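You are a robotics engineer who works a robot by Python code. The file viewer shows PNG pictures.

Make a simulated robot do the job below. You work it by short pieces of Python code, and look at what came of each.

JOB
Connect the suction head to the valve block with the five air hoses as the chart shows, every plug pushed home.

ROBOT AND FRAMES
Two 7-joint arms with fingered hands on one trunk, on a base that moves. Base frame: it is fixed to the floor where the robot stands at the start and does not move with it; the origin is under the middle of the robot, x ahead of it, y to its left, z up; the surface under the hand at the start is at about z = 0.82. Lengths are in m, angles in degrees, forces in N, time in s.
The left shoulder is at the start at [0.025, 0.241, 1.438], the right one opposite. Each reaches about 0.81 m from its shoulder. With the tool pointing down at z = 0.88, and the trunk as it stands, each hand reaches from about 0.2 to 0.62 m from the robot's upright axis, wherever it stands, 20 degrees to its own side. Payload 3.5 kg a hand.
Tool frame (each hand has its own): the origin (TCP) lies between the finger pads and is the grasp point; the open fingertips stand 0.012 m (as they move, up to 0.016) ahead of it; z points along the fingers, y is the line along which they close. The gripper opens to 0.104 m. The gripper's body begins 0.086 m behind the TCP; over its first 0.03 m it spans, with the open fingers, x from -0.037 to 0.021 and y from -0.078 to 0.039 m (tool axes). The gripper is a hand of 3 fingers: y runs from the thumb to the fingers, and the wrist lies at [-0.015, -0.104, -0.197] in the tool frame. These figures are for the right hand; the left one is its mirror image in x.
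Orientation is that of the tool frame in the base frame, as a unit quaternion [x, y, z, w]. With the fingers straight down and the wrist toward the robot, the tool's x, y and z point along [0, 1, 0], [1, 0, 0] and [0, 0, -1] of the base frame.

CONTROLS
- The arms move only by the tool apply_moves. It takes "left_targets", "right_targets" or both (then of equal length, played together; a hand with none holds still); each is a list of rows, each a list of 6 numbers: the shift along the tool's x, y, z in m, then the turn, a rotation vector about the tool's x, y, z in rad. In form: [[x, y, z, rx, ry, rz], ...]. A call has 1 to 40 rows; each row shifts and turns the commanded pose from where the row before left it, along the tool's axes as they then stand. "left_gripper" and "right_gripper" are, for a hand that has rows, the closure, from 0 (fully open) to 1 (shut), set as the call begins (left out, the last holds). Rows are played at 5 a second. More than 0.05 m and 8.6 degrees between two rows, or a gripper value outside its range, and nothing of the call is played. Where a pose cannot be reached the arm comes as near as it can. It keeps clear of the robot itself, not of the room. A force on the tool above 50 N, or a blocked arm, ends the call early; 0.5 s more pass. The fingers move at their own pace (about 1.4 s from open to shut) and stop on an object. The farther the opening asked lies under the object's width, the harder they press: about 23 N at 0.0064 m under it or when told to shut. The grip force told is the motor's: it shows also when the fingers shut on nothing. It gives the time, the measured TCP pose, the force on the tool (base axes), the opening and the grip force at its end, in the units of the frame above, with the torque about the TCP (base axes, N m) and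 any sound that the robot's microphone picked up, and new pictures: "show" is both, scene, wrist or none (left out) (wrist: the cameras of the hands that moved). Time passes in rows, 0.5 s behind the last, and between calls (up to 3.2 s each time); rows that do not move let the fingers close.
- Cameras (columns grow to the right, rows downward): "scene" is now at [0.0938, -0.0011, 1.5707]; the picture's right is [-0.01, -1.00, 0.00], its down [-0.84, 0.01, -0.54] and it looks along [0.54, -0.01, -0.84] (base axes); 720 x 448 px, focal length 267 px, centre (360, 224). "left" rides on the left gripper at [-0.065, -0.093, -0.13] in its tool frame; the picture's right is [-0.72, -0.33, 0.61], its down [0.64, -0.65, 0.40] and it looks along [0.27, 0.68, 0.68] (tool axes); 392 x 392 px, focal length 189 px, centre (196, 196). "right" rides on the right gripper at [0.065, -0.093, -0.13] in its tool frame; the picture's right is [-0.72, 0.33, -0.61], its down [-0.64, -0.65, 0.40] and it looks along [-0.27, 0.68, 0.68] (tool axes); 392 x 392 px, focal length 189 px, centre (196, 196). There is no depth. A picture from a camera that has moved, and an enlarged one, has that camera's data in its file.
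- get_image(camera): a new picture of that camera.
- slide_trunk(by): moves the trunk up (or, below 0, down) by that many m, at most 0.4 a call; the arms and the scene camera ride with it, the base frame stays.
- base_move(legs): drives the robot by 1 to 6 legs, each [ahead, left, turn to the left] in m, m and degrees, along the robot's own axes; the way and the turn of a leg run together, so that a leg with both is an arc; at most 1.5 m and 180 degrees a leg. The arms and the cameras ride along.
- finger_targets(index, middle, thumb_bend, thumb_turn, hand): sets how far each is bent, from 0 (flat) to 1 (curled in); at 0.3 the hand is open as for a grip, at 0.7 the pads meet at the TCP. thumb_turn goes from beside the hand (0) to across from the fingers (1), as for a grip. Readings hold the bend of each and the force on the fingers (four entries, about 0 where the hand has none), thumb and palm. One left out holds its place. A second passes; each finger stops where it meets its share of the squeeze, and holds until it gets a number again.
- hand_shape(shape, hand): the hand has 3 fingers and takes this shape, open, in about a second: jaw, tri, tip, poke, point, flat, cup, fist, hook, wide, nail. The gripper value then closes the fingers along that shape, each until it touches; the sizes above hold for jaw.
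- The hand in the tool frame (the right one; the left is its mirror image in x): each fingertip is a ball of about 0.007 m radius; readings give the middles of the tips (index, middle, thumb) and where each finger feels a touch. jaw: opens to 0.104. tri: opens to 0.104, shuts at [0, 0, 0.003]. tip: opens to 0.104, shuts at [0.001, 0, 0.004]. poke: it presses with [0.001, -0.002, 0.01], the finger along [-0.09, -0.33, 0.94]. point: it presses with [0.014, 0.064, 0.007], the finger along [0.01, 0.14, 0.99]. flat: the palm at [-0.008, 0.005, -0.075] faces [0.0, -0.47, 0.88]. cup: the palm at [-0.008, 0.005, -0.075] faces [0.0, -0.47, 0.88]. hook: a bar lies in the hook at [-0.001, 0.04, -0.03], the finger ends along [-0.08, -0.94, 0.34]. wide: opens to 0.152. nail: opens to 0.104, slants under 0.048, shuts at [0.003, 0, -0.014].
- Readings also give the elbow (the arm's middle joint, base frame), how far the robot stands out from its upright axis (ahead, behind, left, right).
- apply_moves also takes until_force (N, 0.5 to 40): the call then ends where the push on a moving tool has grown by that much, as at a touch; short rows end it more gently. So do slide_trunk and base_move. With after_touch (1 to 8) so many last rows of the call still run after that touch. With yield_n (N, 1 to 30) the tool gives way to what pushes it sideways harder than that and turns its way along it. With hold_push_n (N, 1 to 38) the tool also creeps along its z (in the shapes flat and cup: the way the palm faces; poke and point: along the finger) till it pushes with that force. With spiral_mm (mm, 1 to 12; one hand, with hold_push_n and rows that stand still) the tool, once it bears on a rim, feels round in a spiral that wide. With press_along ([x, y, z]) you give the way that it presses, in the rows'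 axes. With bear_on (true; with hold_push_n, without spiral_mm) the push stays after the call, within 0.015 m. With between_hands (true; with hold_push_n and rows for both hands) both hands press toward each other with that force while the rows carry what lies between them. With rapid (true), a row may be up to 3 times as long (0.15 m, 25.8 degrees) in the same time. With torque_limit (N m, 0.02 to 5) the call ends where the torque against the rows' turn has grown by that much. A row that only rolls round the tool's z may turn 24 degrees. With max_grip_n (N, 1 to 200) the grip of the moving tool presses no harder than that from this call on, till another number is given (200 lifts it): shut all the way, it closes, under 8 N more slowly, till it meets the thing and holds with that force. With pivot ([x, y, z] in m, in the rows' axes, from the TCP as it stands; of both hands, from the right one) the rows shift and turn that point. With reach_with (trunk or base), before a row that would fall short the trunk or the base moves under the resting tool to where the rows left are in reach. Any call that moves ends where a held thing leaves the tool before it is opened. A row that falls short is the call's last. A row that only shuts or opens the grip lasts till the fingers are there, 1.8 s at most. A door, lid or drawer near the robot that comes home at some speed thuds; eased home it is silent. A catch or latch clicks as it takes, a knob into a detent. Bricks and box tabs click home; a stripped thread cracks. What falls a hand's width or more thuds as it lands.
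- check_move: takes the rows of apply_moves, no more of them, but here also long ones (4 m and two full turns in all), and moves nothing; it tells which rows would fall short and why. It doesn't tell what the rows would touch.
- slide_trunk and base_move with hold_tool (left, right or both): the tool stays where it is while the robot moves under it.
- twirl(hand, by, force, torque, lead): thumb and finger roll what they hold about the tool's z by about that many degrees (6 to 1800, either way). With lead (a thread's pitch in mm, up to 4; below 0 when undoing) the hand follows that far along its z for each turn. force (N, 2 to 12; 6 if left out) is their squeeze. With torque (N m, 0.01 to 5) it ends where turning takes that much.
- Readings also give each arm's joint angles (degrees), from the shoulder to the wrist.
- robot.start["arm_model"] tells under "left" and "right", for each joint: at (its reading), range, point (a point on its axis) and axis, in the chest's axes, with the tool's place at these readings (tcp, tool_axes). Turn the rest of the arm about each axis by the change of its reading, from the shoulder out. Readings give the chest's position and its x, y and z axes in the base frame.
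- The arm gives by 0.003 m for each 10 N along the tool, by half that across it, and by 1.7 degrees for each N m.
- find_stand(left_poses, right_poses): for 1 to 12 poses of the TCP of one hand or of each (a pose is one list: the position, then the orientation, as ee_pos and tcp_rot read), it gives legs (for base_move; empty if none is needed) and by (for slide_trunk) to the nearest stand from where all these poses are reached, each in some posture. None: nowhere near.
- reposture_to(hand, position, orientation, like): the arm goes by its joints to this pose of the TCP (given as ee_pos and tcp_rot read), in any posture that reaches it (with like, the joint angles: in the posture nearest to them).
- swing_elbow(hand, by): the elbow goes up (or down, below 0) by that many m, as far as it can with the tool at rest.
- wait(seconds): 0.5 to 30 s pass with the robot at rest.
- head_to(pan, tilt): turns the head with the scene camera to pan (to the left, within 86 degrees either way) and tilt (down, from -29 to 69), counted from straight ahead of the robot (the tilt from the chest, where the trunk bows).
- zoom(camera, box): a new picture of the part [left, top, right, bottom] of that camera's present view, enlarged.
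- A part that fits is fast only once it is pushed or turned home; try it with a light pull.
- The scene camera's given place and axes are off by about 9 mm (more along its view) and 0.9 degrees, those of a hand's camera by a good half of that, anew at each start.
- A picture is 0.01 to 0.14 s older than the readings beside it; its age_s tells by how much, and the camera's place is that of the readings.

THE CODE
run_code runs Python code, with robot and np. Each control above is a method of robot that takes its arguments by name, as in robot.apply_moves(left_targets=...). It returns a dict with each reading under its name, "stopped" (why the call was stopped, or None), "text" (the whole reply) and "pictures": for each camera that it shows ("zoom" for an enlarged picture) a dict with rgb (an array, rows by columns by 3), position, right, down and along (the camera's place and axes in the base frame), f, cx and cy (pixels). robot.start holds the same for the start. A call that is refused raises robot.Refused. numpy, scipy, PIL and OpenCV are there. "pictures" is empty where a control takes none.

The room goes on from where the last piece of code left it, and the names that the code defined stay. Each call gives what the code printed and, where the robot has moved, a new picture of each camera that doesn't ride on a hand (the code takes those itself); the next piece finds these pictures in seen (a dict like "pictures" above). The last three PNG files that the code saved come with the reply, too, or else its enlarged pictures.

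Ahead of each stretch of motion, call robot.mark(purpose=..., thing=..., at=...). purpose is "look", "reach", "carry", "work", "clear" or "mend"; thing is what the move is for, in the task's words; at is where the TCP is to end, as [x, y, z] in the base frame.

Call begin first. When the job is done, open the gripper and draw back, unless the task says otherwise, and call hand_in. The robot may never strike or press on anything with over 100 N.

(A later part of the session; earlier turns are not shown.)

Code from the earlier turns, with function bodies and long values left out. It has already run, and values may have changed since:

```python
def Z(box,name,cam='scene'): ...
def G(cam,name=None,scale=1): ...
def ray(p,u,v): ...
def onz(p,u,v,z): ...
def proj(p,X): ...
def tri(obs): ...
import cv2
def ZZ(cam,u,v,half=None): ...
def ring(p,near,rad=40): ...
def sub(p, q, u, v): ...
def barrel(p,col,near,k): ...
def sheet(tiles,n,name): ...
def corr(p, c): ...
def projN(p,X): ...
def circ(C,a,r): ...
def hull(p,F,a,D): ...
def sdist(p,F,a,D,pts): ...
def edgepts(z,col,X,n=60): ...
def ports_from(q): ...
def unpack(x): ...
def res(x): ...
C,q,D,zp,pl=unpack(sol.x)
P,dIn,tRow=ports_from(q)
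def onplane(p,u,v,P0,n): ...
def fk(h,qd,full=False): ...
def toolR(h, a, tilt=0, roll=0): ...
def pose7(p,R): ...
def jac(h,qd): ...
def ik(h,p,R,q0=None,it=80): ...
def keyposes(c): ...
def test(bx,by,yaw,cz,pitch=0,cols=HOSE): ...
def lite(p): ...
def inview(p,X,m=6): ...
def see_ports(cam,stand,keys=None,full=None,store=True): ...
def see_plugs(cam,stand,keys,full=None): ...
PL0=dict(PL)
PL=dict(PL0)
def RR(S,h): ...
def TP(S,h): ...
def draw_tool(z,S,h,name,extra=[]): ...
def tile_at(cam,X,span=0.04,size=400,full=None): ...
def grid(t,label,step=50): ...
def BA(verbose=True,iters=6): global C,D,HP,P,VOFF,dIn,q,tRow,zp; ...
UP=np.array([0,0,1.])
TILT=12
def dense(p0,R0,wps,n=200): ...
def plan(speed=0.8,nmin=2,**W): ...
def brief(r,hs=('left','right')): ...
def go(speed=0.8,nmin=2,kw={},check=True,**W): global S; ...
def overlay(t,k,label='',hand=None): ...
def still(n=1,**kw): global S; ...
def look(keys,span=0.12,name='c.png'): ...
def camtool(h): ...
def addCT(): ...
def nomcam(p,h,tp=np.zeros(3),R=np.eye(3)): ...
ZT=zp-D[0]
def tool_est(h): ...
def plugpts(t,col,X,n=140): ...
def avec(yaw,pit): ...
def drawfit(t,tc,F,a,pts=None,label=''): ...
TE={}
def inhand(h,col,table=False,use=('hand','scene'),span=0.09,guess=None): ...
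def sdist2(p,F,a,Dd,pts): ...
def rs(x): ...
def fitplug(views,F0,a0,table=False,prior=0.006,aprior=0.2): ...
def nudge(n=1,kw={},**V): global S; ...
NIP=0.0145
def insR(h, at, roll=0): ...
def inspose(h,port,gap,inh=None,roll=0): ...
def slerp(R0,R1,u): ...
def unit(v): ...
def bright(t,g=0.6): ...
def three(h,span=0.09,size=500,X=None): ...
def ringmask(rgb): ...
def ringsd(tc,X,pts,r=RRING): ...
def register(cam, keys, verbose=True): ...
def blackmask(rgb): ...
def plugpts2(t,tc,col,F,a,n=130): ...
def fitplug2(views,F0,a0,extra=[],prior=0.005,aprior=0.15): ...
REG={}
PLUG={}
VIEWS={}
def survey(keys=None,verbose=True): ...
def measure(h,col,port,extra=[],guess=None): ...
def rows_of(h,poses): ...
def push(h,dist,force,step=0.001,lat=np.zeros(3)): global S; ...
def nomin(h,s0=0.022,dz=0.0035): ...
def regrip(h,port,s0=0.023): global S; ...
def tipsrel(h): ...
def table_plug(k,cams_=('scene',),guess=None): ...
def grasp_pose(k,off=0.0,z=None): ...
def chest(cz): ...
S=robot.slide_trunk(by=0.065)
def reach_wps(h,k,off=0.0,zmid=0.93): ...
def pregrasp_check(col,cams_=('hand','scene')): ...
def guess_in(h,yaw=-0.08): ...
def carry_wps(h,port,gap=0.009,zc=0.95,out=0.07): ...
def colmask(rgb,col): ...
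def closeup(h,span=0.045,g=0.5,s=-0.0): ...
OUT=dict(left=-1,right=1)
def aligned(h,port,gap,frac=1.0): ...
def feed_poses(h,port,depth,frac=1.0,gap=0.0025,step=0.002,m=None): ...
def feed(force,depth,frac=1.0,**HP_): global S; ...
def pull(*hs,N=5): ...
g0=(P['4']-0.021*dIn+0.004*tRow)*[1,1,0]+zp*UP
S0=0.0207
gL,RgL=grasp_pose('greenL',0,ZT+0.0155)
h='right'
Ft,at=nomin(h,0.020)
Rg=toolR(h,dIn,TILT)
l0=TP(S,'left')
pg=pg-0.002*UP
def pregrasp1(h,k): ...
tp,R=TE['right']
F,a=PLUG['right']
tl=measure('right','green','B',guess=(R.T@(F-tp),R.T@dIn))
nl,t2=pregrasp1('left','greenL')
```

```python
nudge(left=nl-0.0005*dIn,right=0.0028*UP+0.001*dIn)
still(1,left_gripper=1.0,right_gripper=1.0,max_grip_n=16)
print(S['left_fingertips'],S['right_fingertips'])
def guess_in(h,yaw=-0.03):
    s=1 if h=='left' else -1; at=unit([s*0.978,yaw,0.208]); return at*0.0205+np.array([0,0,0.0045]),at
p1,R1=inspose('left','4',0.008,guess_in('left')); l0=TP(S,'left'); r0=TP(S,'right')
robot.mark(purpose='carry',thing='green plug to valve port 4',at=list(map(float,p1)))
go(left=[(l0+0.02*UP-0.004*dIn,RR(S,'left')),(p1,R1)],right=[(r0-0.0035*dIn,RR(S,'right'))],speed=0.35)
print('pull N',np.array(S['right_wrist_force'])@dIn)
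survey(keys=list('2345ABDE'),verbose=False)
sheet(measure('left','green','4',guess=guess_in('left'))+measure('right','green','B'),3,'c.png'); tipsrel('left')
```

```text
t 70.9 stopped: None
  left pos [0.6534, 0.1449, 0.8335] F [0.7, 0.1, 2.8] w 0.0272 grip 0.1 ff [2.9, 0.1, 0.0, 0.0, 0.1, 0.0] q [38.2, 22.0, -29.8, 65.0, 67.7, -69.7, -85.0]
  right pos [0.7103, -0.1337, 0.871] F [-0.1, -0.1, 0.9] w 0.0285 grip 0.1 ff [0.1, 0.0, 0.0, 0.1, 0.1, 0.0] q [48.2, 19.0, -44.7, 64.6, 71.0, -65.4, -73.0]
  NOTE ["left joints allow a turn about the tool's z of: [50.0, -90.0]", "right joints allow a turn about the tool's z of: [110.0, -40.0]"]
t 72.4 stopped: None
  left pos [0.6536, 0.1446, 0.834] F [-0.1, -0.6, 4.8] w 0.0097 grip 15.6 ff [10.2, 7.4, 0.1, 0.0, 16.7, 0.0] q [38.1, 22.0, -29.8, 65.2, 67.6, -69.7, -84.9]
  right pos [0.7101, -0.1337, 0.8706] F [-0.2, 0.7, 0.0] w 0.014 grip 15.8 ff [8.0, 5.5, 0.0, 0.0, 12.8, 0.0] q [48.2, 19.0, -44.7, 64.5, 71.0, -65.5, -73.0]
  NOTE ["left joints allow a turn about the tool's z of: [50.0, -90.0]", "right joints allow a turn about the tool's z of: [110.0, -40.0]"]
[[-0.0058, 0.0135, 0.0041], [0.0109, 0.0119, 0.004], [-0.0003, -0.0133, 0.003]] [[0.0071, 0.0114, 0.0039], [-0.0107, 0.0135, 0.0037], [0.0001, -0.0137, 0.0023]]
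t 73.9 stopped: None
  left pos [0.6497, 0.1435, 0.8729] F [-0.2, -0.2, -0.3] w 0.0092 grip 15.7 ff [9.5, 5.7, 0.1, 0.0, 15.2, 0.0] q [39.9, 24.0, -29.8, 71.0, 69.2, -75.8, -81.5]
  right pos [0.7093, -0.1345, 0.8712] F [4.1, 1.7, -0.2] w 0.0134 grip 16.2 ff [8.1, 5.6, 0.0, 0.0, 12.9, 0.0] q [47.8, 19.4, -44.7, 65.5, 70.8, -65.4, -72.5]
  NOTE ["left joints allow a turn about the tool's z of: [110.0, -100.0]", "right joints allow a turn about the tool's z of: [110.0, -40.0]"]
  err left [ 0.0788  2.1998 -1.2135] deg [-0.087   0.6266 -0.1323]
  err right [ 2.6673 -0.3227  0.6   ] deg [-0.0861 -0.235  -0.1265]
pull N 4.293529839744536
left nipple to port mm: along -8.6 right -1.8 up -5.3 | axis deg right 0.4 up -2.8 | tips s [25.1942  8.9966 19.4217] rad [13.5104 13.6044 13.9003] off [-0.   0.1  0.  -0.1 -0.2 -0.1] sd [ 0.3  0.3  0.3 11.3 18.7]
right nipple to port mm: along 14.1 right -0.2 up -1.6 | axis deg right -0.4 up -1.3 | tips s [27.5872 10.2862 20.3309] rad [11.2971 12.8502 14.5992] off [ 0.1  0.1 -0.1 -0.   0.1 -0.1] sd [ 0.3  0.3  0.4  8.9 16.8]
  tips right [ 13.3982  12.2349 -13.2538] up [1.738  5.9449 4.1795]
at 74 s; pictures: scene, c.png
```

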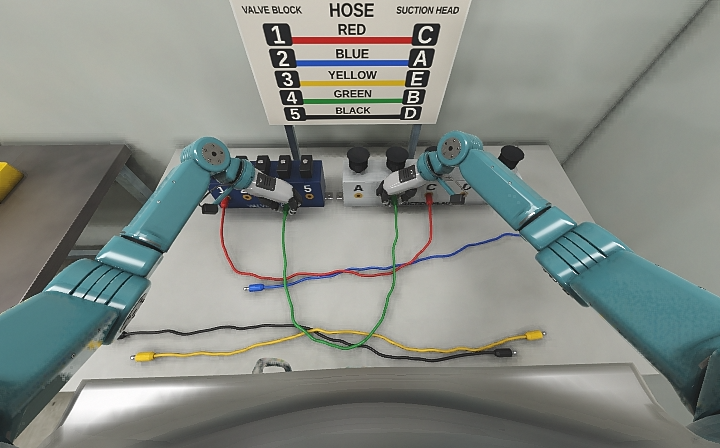

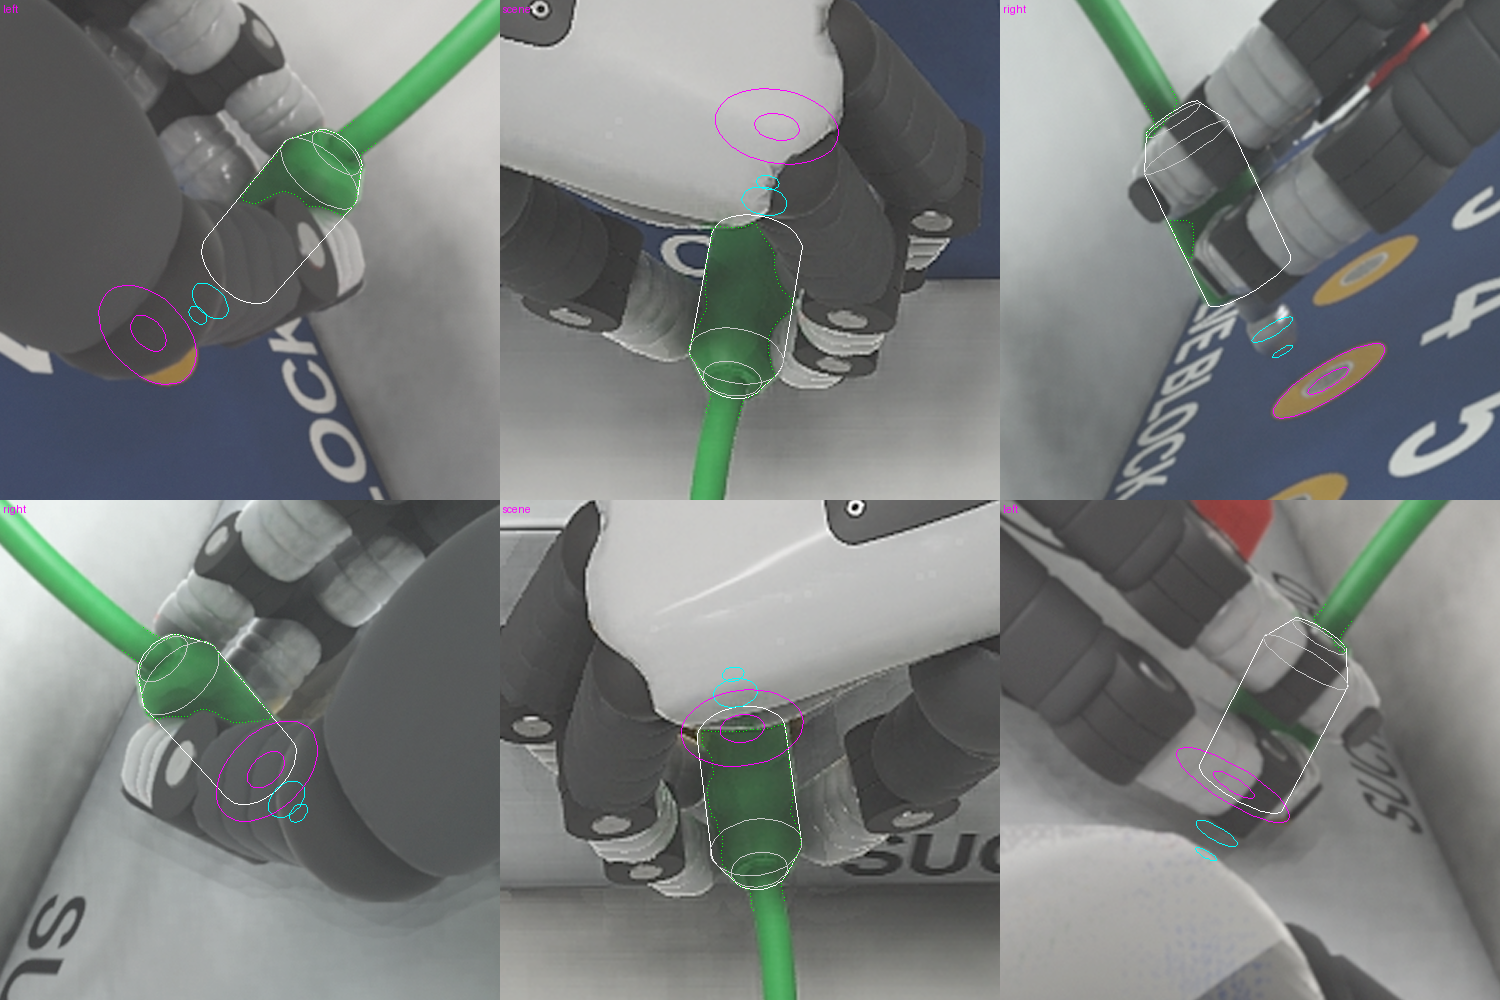

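```python
def feed(force,depth,frac=1.0,**HP_):
    global S
    n=int(np.ceil((depth+0.0025)/0.002))+1; m=max(len(feed_poses(h,port,depth,frac)[0]) for h,port in HP_.items())-n
    fp={h:feed_poses(h,port,depth,frac,m=m) for h,port in HP_.items()}
    rows={h+'_targets':rows_of(h,v[0]) for h,v in fp.items()}; k=m+5
    S=robot.apply_moves(**{h:r[:k] for h,r in rows.items()},until_force=8); brief(S,list(fp))
    if S['stopped'] is None:
        S=robot.apply_moves(**{h:r[k:] for h,r in rows.items()},until_force=force,max_grip_n=200); brief(S,list(fp))
    for h,v in fp.items():
        f=np.array(S[h+'_wrist_force']); print(' ',h,'depth by arm mm %.1f'%((TP(S,h)-v[1])@dIn*1000),'force along %.1f right %.1f up %.1f'%(f@dIn,f@tRow,f[2]),S[h+'_moment'])
robot.mark(purpose='work',thing='green plug into valve port 4',at=list(map(float,aligned('left','4',-NIP)[0])))
feed(28,0.026,0.9,left='4')
survey(keys=list('2345ABDE'),verbose=False)
sheet(measure('left','green','4'),3,'c.png'); tipsrel('left')
```

```text
t 75.7 stopped: None
  left pos [0.662, 0.142, 0.8758] F [-2.4, -0.2, 0.4] w 0.0089 grip 16.1 ff [9.6, 5.6, 0.1, 0.0, 15.3, 0.1] q [40.4, 23.4, -29.7, 70.4, 68.3, -73.7, -82.9]
  NOTE ["left joints allow a turn about the tool's z of: [110.0, -90.0]"]
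t 78.4 stopped: None
  left pos [0.6771, 0.1454, 0.8781] F [-16.1, -3.6, 2.5] w 0.0086 grip 22.8 ff [15.9, 13.2, 0.0, 0.0, 22.5, 0.0] q [44.1, 21.4, -30.0, 63.6, 69.0, -74.3, -86.0]
  NOTE ["left joints allow a turn about the tool's z of: [50.0, -100.0]", 'heard: snap']
  left depth by arm mm 19.2 force along -16.4 right 1.4 up 2.5 [-0.05, 0.06, -0.08]
left nipple to port mm: along 14.7 right -0.3 up -0.7 | axis deg right -0.5 up -1.3 | tips s [23.4731  6.5249 17.9735] rad [12.0727 13.7449 14.1061] off [-0.1 -0.  -0.1  0.1  0.1  0. ] sd [ 0.3  0.3  0.3 10.3 11.4]
  tips right [ 11.9183  11.4642 -13.3643] up [1.9189 7.578  4.5141]
at 78 s; pictures: scene, c.png
```

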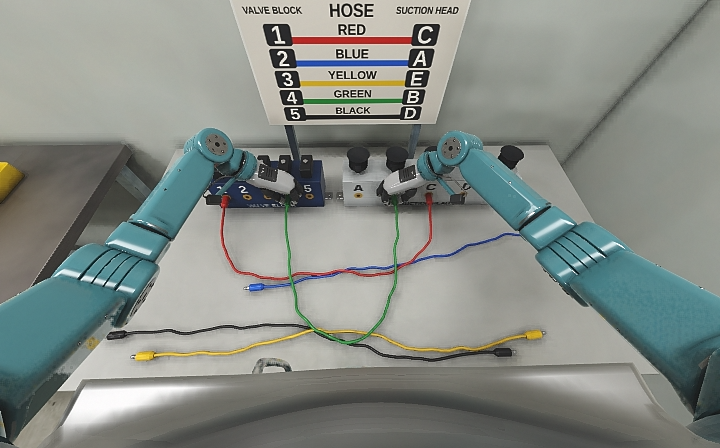

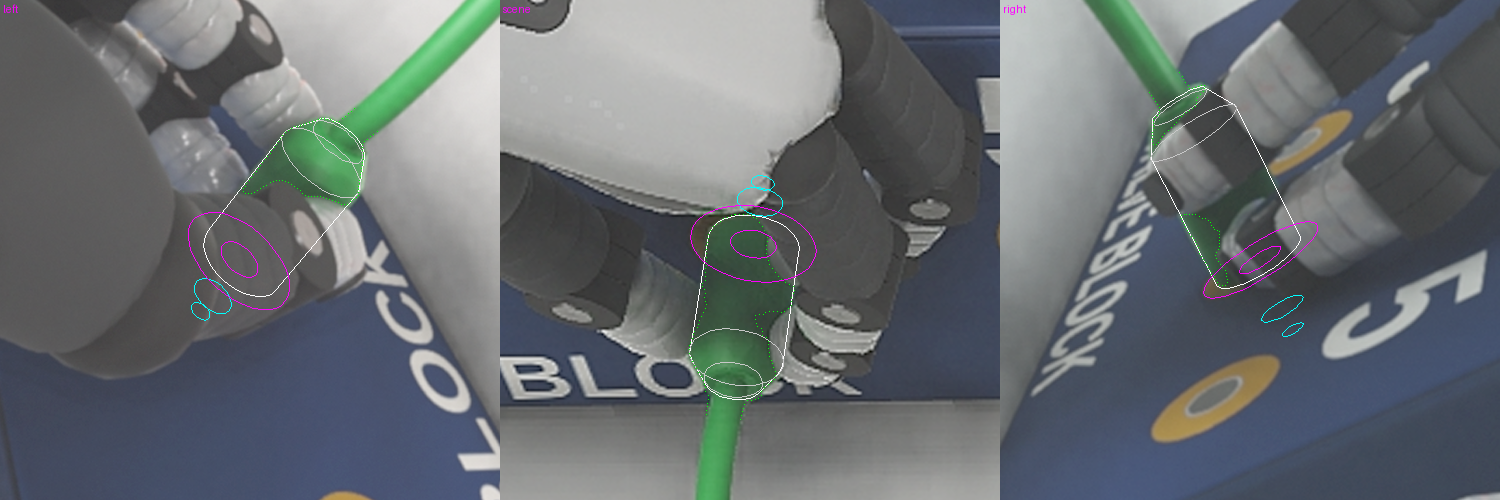

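```python
def pull(*hs,N=4.5):
    V={}
    for h in hs:
        f=np.array(S[h+'_wrist_force']); ov=max(-f@dIn,0)/1.65/1000
        V[h]=-(ov+N/1650)*dIn-ov*(0.13*OUT[h]*tRow+UPC*UP)
    nudge(4,**V)
    for h in hs: print(' ',h,'pull N %.1f'%(np.array(S[h+'_wrist_force'])@dIn))
UPC=0.16
robot.mark(purpose='work',thing='light pull on the green plug in port 4',at=list(map(float,TP(S,'left')-0.006*dIn)))
pull('left')
survey(keys=list('2345ABDE'),verbose=False)
tl=measure('left','green','4')
tl+=table_plug('blueL',('scene','right'))
print(inview(corr(G('left'),C['left']),PL['blueR'][0]))
tl+=table_plug('blueR',('left',))
sheet(tl,3,'c.png')
```

```text
t 79.7 stopped: None
  left pos [0.6743, 0.1455, 0.8767] F [5.4, 1.1, 0.1] w 0.0076 grip 23.0 ff [15.0, 7.7, 0.0, 0.0, 22.0, 0.0] q [42.2, 22.5, -29.6, 67.3, 68.4, -73.3, -84.5]
  NOTE ["left joints allow a turn about the tool's z of: [70.0, -100.0]"]
  left pull N 5.5
left nipple to port mm: along 14.4 right -0.1 up -0.6 | axis deg right 0.9 up -0.7 | tips s [26.1543  7.3047 20.7231] rad [12.3228 12.8652 12.9992] off [ 0.1 -0.   0.  -0.   0.  -0. ] sd [ 0.3  0.3  0.3 10.2 17.3]
blueL F [0.45   0.1847 0.829 ] yaw 102.6 moved [-0.0532  0.0452  0.4476]
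(np.float64(147.6589876004243), np.float64(66.3762721178615))
blueR F [ 0.7136 -0.5956  0.8287] yaw -68.5 moved [-3.0294 17.502   0.1732]
at 80 s; pictures: scene, c.png
```

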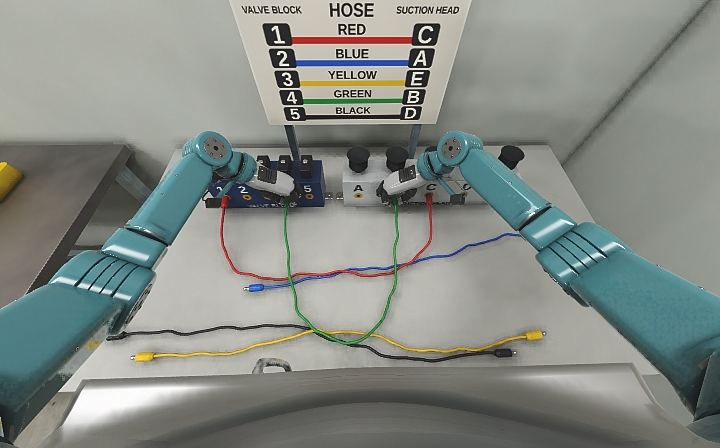

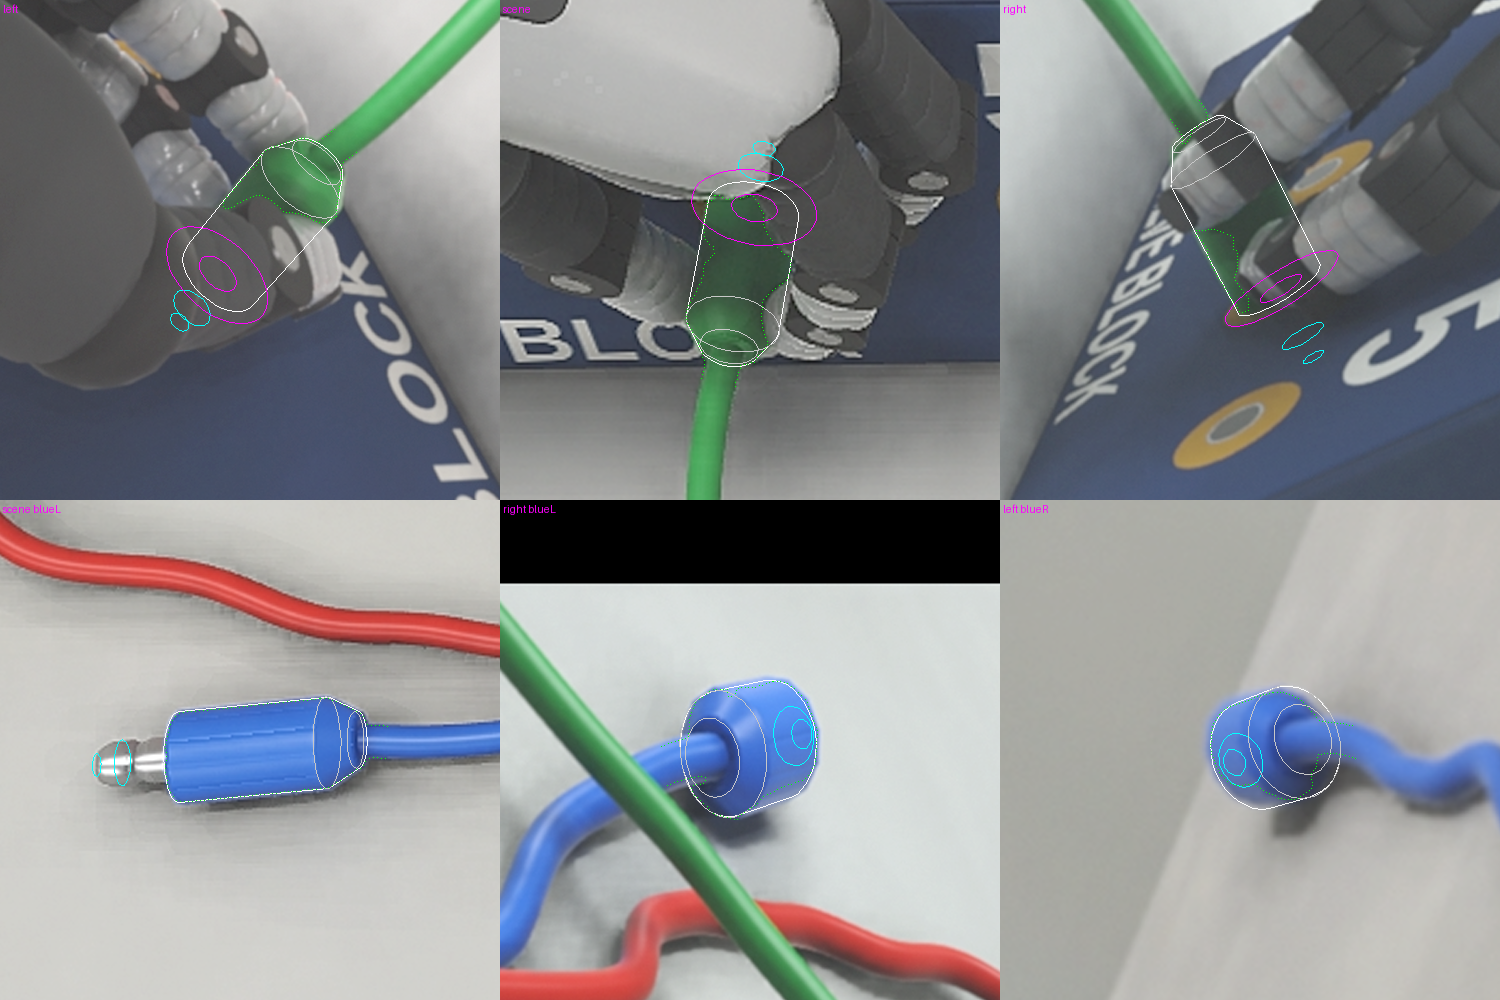

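```python
PL['blueR']=PL0['blueR']
def reach_wps(h,k,zmid=0.925,above=0.024):
    g,R=grasp_pose(k,0,ZT+0.0125+above); p0,R0=TP(S,h),RR(S,h)
    w0=p0+0.022*UP-0.008*dIn
    w1=p0-0.055*dIn+0.08*(g-p0); w1[2]=zmid
    w2=g+0.2*(p0-g)-0.02*dIn*((g-P['1'])@dIn>-0.15); w2[2]=0.90
    return [(w0,R0),(w1,slerp(R0,R,0.15)),(w2,slerp(R0,R,0.9)),(g,R)]
def release_and_reach(col):
    global S
    Wl,Wr=reach_wps('left',col+'L'),reach_wps('right',col+'R')
    rows,poses=plan(0.85,left=Wl,right=Wr); ck=robot.check_move(**rows)['text']
    if 'every row is in reach' not in ck: print(ck); return
    robot.mark(purpose='clear',thing='plugs in their ports',at=list(map(float,Wl[0][0])))
    still(1,left_gripper=0.74,right_gripper=0.74)
    robot.mark(purpose='reach',thing=col+' hose plugs',at=list(map(float,Wl[-1][0])))
    go(left=Wl,right=Wr,speed=0.85,check=False)
def above_check(col):
    for h in('left','right'): TE[h]=tool_est(h)
    REG['scene']=register('scene',[k for k in P if k not in DONE],False); tl=[]; out={}
    for h,s in(('left','L'),('right','R')):
        k=col+s; tp,R=TE[h]; F,a=PL[k]; fits={}
        for cam in(h,'scene'):
            t=tile_at(cam,F-0.012*a,0.09,500); t=nomcam(t,h,tp,R) if cam==h else t; tc=corr(t,C[h] if cam==h else REG['scene']); F2,a2=F,a; pts=None
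            try:
                for it in range(2):
                    pts,kk=plugpts2(t,tc,col,F2,a2); F2,a2,sd=fitplug([(tc,pts,kk)],F2,a2,table=True,prior=0.003,aprior=0.05)
                fits[cam]=(F2,a2); print(k,cam,'- expected mm: axial %.1f across %.1f yaw %.1f'%((F2-F)@a*1000,(F2-0.02*a2-F+0.02*a)@R[:,1]*1000,np.degrees(np.cross(a,a2)[2])))
            except Exception as e: print(k,cam,'no fit')
            tl.append(drawfit(bright(t,0.8),tc,F2,a2,pts,cam+' '+k))
        out[h]=fits
    sheet(tl,2,'c.png'); return out
DONE=set('1C4B')
release_and_reach('blue')
if S['stopped'] is None: FT=above_check('blue')
```

```text
t 82.0 stopped: None
  left pos [0.674, 0.1453, 0.877] F [0.0, 0.1, 0.6] w 0.0263 grip 0.0 ff [0.0, 0.1, 0.0, 0.0, 0.0, 0.0] q [42.3, 22.4, -29.6, 67.0, 68.4, -73.3, -84.6]
  right pos [0.7072, -0.1339, 0.8722] F [-0.2, -0.4, 0.0] w 0.0276 grip 0.0 ff [0.0, 0.0, 0.0, 0.1, 0.0, 0.0] q [47.7, 19.5, -44.7, 65.8, 70.8, -65.5, -72.3]
  NOTE ["left joints allow a turn about the tool's z of: [60.0, -100.0]", "right joints allow a turn about the tool's z of: [110.0, -40.0]"]
t 85.7 stopped: None
  left pos [0.4497, 0.1641, 0.8578] F [1.0, -0.1, 1.1] w 0.0269 grip 0.0 ff [0.1, 0.1, 0.1, 0.0, 0.0, 0.0] q [-14.2, 14.9, -19.7, 130.6, -19.3, -80.1, 24.1]
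  right pos [0.7106, -0.5939, 0.8566] F [0.0, -0.1, 0.1] w 0.0276 grip 0.0 ff [0.0, 0.1, 0.1, 0.0, 0.0, 0.0] q [16.3, 56.9, -15.4, 70.1, 63.6, -40.2, -25.6]
  NOTE ["left joints allow a turn about the tool's z of: [280.0, -30.0]", "right joints allow a turn about the tool's z of: [140.0, -50.0]"]
  err left [-4.8591 -0.3503  0.7899] deg [-0.1837  0.2421 -0.3112]
  err right [ 1.7138 -0.5317 -0.4101] deg [0.1476 0.0384 0.2304]
blueL left - expected mm: axial 0.3 across 0.4 yaw -0.2
blueL scene - expected mm: axial -0.1 across 0.1 yaw -0.9
blueR right - expected mm: axial 0.4 across 1.3 yaw -0.2
blueR scene - expected mm: axial 0.4 across 0.0 yaw -0.3
at 86 s; pictures: scene, c.png
```

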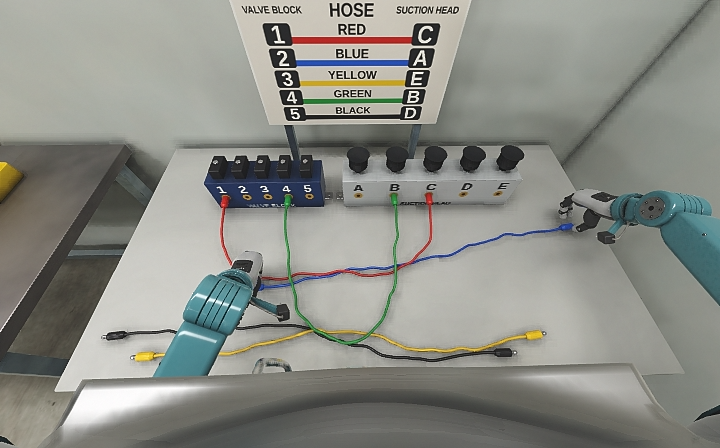

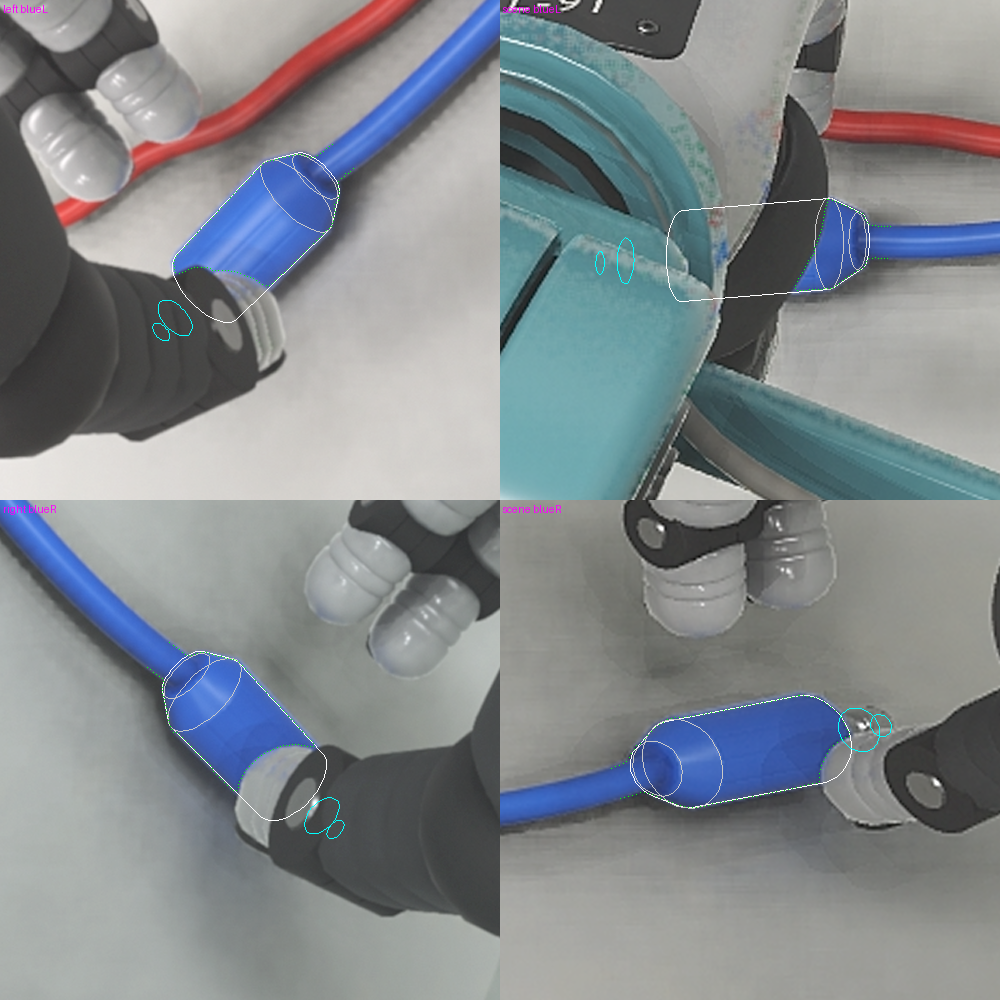

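```python
def descend(col,FT,off={},grip={},w=0.65):
    global S
    W={}
    for h,s in(('left','L'),('right','R')):
        k=col+s; fs=FT[h]; F,a=PL[k]
        if 'scene' in fs: F,a=fs['scene']
        if h in fs: F=F+w*(fs[h][0]-F); a=unit(a+0.5*(fs[h][1]-a))
        a=unit([a[0],a[1],0]); PL[k]=(F,a)
        g,R=grasp_pose(k,off.get(h,0),ZT+0.0132); tp,Rt=TE[h]; g=g+TP(S,h)-tp; R=R@Rt.T@RR(S,h)
        W[h]=[(g+0.013*UP,R),(g,R)]
    robot.mark(purpose='reach',thing=col+' hose plugs',at=list(map(float,W['left'][-1][0])))
    go(speed=0.2,kw={h+'_gripper':v for h,v in grip.items()},check=False,**W)
    for h,s in(('left','L'),('right','R')):
        TE[h]=tool_est(h); tp,R=TE[h]; F,a=PL[col+s]; t=nomcam(tile_at(h,F-0.012*a,0.09,500),h,tp,R); tc=corr(t,C[h])
        try:
            pts,kk=plugpts2(t,tc,col,F,a); F2,a2,sd=fitplug([(tc,pts,kk)],F,a,table=True,prior=0.002,aprior=0.03)
        except Exception: F2=F
        for Fm in(F,F2):
            rel=tp+np.array(S[h+'_fingertips'])@R.T-Fm; print('  ',h,'tips s',-rel@a*1000,'across',rel@R[:,1]*1000,'up',rel[:,2]*1000)
S0=0.021
descend('blue',FT,off=dict(left=0.0015),grip=dict(left=0.785))
look([('left','blueL'),('right','blueR')],0.09)
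```

```text
t 87.1 stopped: None
  left pos [0.4549, 0.1639, 0.8342] F [-1.5, -0.7, 0.9] w 0.0216 grip 0.0 ff [0.6, 0.0, 0.1, 0.0, 0.0, 0.1] q [-14.5, 14.8, -19.8, 125.9, -19.9, -75.4, 25.7]
  right pos [0.7104, -0.5944, 0.8341] F [0.2, -0.3, 1.2] w 0.0276 grip 0.0 ff [0.4, 0.0, 0.1, 0.0, 0.0, 0.0] q [17.3, 54.1, -16.4, 66.0, 63.2, -37.9, -28.0]
  NOTE ["left joints allow a turn about the tool's z of: [280.0, -30.0]", "right joints allow a turn about the tool's z of: [130.0, -40.0]"]
  err left [ 2.4594 -0.2852  0.5152] deg [-0.0523  0.3264  0.1211]
  err right [ 0.6961 -0.7815  0.2788] deg [ 0.0173 -0.023  -0.1152]
   left tips s [25.2441 10.0105 20.5273] across [ 16.3683  17.3683 -21.4317] up [0.8592 4.7045 3.6431]
   left tips s [24.6512  9.4176 19.9344] across [ 15.2229  16.2229 -22.5771] up [0.8175 4.6628 3.6014]
   right tips s [24.9003  6.991  19.214 ] across [ 20.8058  21.8058 -20.3942] up [-0.2402  3.0445  1.6297]
   right tips s [25.2605  7.3512 19.5741] across [ 20.7236  21.7236 -20.4764] up [-0.2732  3.0114  1.5967]
at 87 s; pictures: scene, c.png
```

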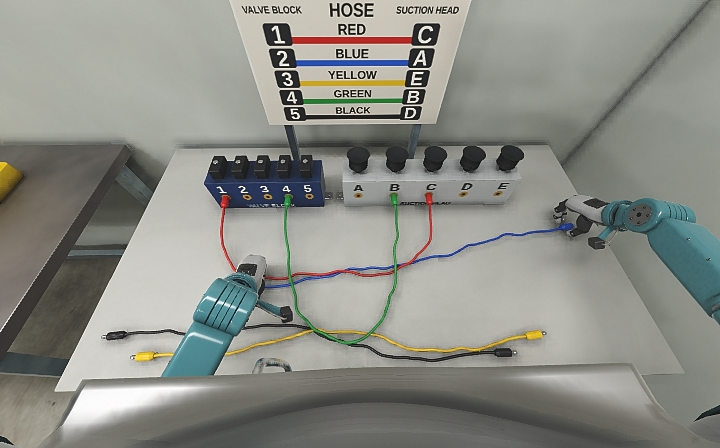

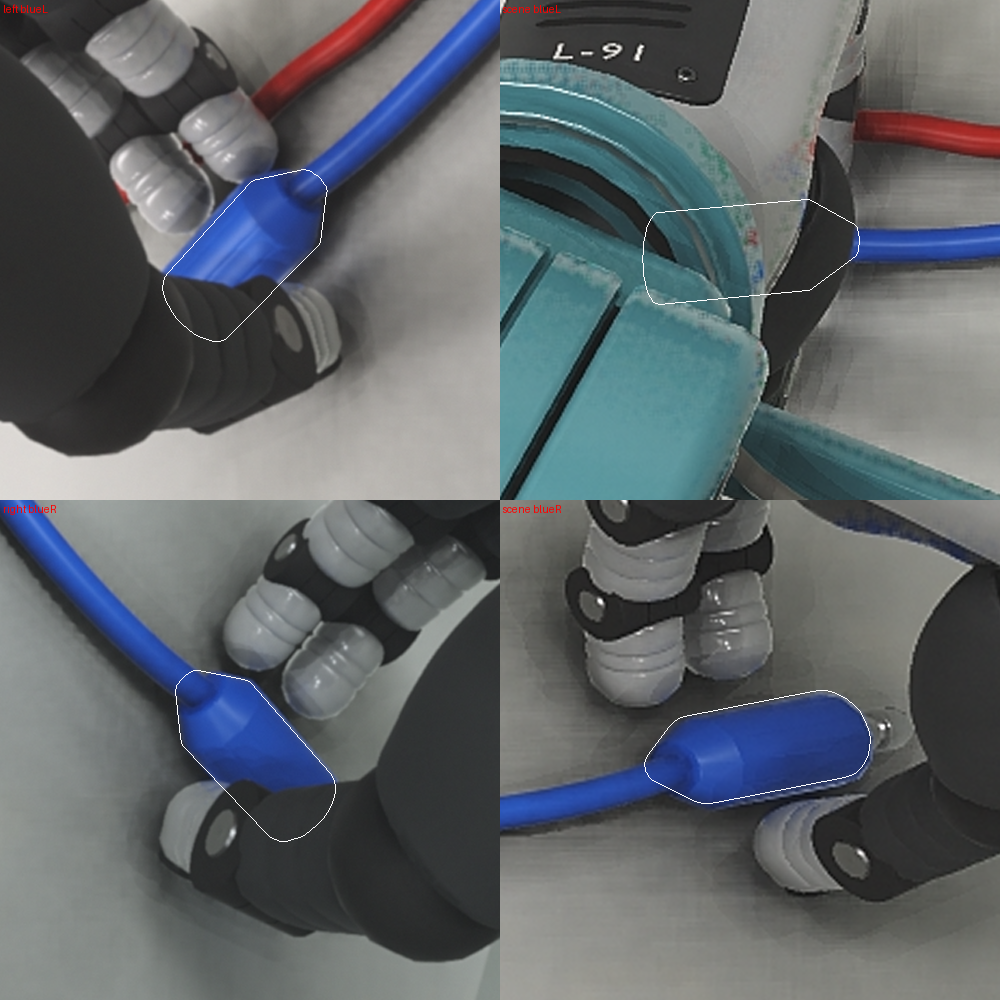

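```python
def guess_in(h,yaw=-0.04):
    s=1 if h=='left' else -1; at=unit([s*0.978,yaw,0.208]); return at*0.0205+np.array([0,0,0.0065]),at
def carry_wps(h,port,gap=0.009,zc=0.93,out=0.06,swing=0.0):
    p1,R1=inspose(h,port,gap,guess_in(h)); p0,R0=TP(S,h),RR(S,h); pa=p1-out*dIn
    w1=p0+0.03*UP+0.03*(pa-p0); w2=p0+0.45*(pa-p0)-swing*dIn; w2[2]=zc; w3=p0+0.97*(pa-p0)-0.3*swing*dIn; w3[2]=p1[2]+0.7*(zc-p1[2])
    return [(w1,R0),(w2,slerp(R0,R1,0.45)),(w3,slerp(R0,R1,0.92)),(p1-0.02*dIn+0.006*UP,R1),(p1,R1)]
still(1,left_gripper=1.0,right_gripper=1.0,max_grip_n=16)
print(S['left_fingertips'],S['right_fingertips'])
Wl,Wr=carry_wps('left','2',zc=0.91),carry_wps('right','A',zc=0.93,swing=0.07)
robot.mark(purpose='carry',thing='blue hose',at=list(map(float,Wl[-1][0])))
go(left=Wl,right=Wr,speed=0.7)
print(S['left_fingertips'],S['right_fingertips'])
def colmask(rgb,col):
    b=cv2.GaussianBlur(rgb,(0,0),1.2); hsv=cv2.cvtColor(b,cv2.COLOR_RGB2HSV); H,S_,V=[hsv[...,i].astype(int) for i in range(3)]
    if col=='red': m=((H<8)|(H>170))&(S_>np.where(V>90,125,95))&(V>35)
    elif col=='blue': m=(H>100)&(H<122)&(S_>np.where(V>110,130,BLUES))&(V>BLUEV)
    elif col=='green': m=(H>48)&(H<85)&(S_>np.where(V>90,95,68))&(V>18)
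    elif col=='yellow': m=(H>17)&(H<33)&(S_>np.where(V>120,130,110))&(V>50)
    else: m=(V<85)&(S_<90)
    return m.astype(np.uint8)
BLUES,BLUEV=100,40
survey(keys=[k for k in P if k not in DONE])
sheet(measure('left','blue','2',guess=guess_in('left'))+measure('right','blue','A',guess=guess_in('right')),3,'c.png'); tipsrel('left'); tipsrel('right')
```

```text
t 88.5 stopped: None
  left pos [0.4548, 0.1643, 0.8341] F [0.8, -0.1, 0.0] w 0.011 grip 16.0 ff [10.2, 5.7, 0.0, 0.0, 15.3, 0.0] q [-14.5, 14.8, -19.8, 125.8, -19.9, -75.4, 25.7]
  right pos [0.7094, -0.5942, 0.8342] F [-0.5, 0.7, 1.2] w 0.0109 grip 16.4 ff [12.5, 4.9, 0.0, 0.0, 15.4, 0.1] q [17.1, 54.2, -16.3, 66.2, 63.2, -37.8, -27.8]
  NOTE ["left joints allow a turn about the tool's z of: [280.0, -30.0]", "right joints allow a turn about the tool's z of: [130.0, -40.0]"]
[[-0.0057, 0.0132, 0.0039], [0.0108, 0.0131, 0.0043], [0.0004, -0.013, 0.0032]] [[0.0059, 0.012, 0.0039], [-0.0109, 0.0132, 0.0038], [-0.0005, -0.0136, 0.0033]]
t 93.8 stopped: None
  left pos [0.6304, 0.2486, 0.8742] F [0.0, -0.4, -0.7] w 0.01 grip 16.0 ff [9.1, 5.2, 0.0, 0.1, 13.8, 0.1] q [41.1, 35.1, -29.2, 64.7, 80.7, -77.7, -94.2]
  right pos [0.6729, -0.0411, 0.8729] F [-0.7, -0.7, 0.5] w 0.0106 grip 16.0 ff [10.2, 4.0, 0.1, 0.1, 15.2, 0.0] q [48.6, 10.7, -50.6, 66.7, 64.5, -62.4, -63.4]
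  NOTE ["left joints allow a turn about the tool's z of: [100.0, -140.0]", "right joints allow a turn about the tool's z of: [80.0, -40.0]"]
  err left [-2.7996 -1.6139 -1.8697] deg [0.2143 0.1733 0.012 ]
  err right [-0.6063  2.0037 -3.1697] deg [ 0.1045 -0.0803 -0.0853]
[[-0.0054, 0.0114, 0.0039], [0.0114, 0.0112, 0.0041], [0.0005, -0.0131, 0.0027]] [[0.0053, 0.0104, 0.0033], [-0.0109, 0.0132, 0.0038], [-0.0005, -0.0136, 0.0033]]
reg scene ['2', '3', '5', 'E'] [ 0.0443 -0.0455  0.1741  0.1689  0.0457 -0.1139] 0.14
reg left ['2', 'A'] [-0.4251  0.2955 -0.5211  0.0876 -1.3325 -0.51  ] -0.1
reg right ['2', '3', 'A'] [ 0.2274  0.6985 -0.0242 -0.9823 -0.5269 -0.4875] 0.05
left nipple to port mm: along -11.6 right 2.0 up -0.5 | axis deg right 2.4 up -0.1 | tips s [25.8408  9.3701 20.378 ] rad [11.8472 12.2626 13.0594] off [ 0.1  0.3  0.5 -0.4 -0.1 -0.6] sd [ 0.3  0.3  0.3 13.3 13.6]
right nipple to port mm: along -9.6 right -3.7 up -5.0 | axis deg right -6.2 up -3.2 | tips s [25.2218  9.3113 21.2897] rad [12.3682 14.9207 12.3701] off [-0.1  0.2 -0.2  0.  -0.1 -0.1] sd [ 0.3  0.3  0.3  9.1 12.9]
  tips right [ 11.8196  11.5987 -12.6588] up [0.6364 3.951  3.1644]
  tips right [-12.2253 -13.9333  11.9558] up [1.3906 5.1943 2.8156]
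at 94 s; pictures: scene, c.png
```

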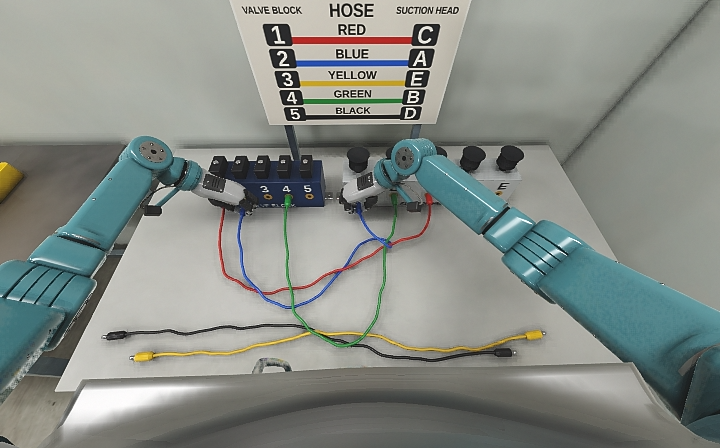

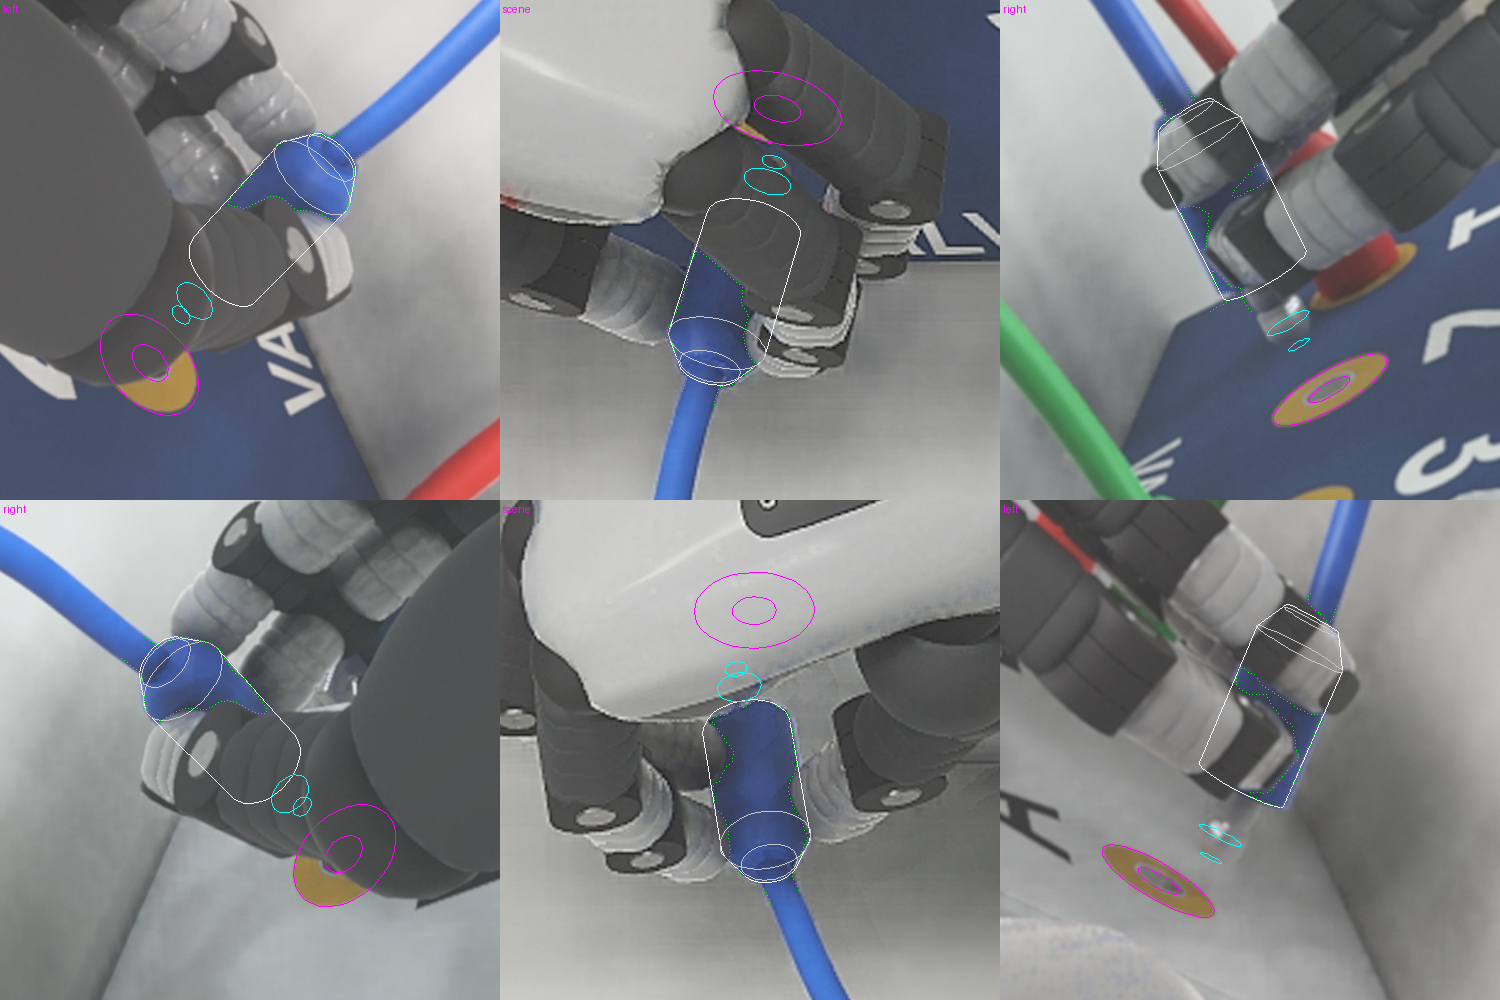

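```python
closeup('left',0.06,s=-0.005)
ts,tcs=VIEWS['left']; hsv=cv2.cvtColor(cv2.GaussianBlur(ts[2]['rgb'],(0,0),1.2),cv2.COLOR_RGB2HSV)
print([tuple(hsv[y,x]) for x,y in[(195,225),(205,255),(222,288),(250,180),(200,350),(230,320),(300,460)]])
```

```text
[(np.uint8(113), np.uint8(155), np.uint8(89)), (np.uint8(113), np.uint8(88), np.uint8(93)), (np.uint8(114), np.uint8(163), np.uint8(116)), (np.uint8(113), np.uint8(114), np.uint8(58)), (np.uint8(111), np.uint8(101), np.uint8(76)), (np.uint8(111), np.uint8(106), np.uint8(77)), (np.uint8(111), np.uint8(114), np.uint8(74))]
at 94 s; pictures: c.png
```

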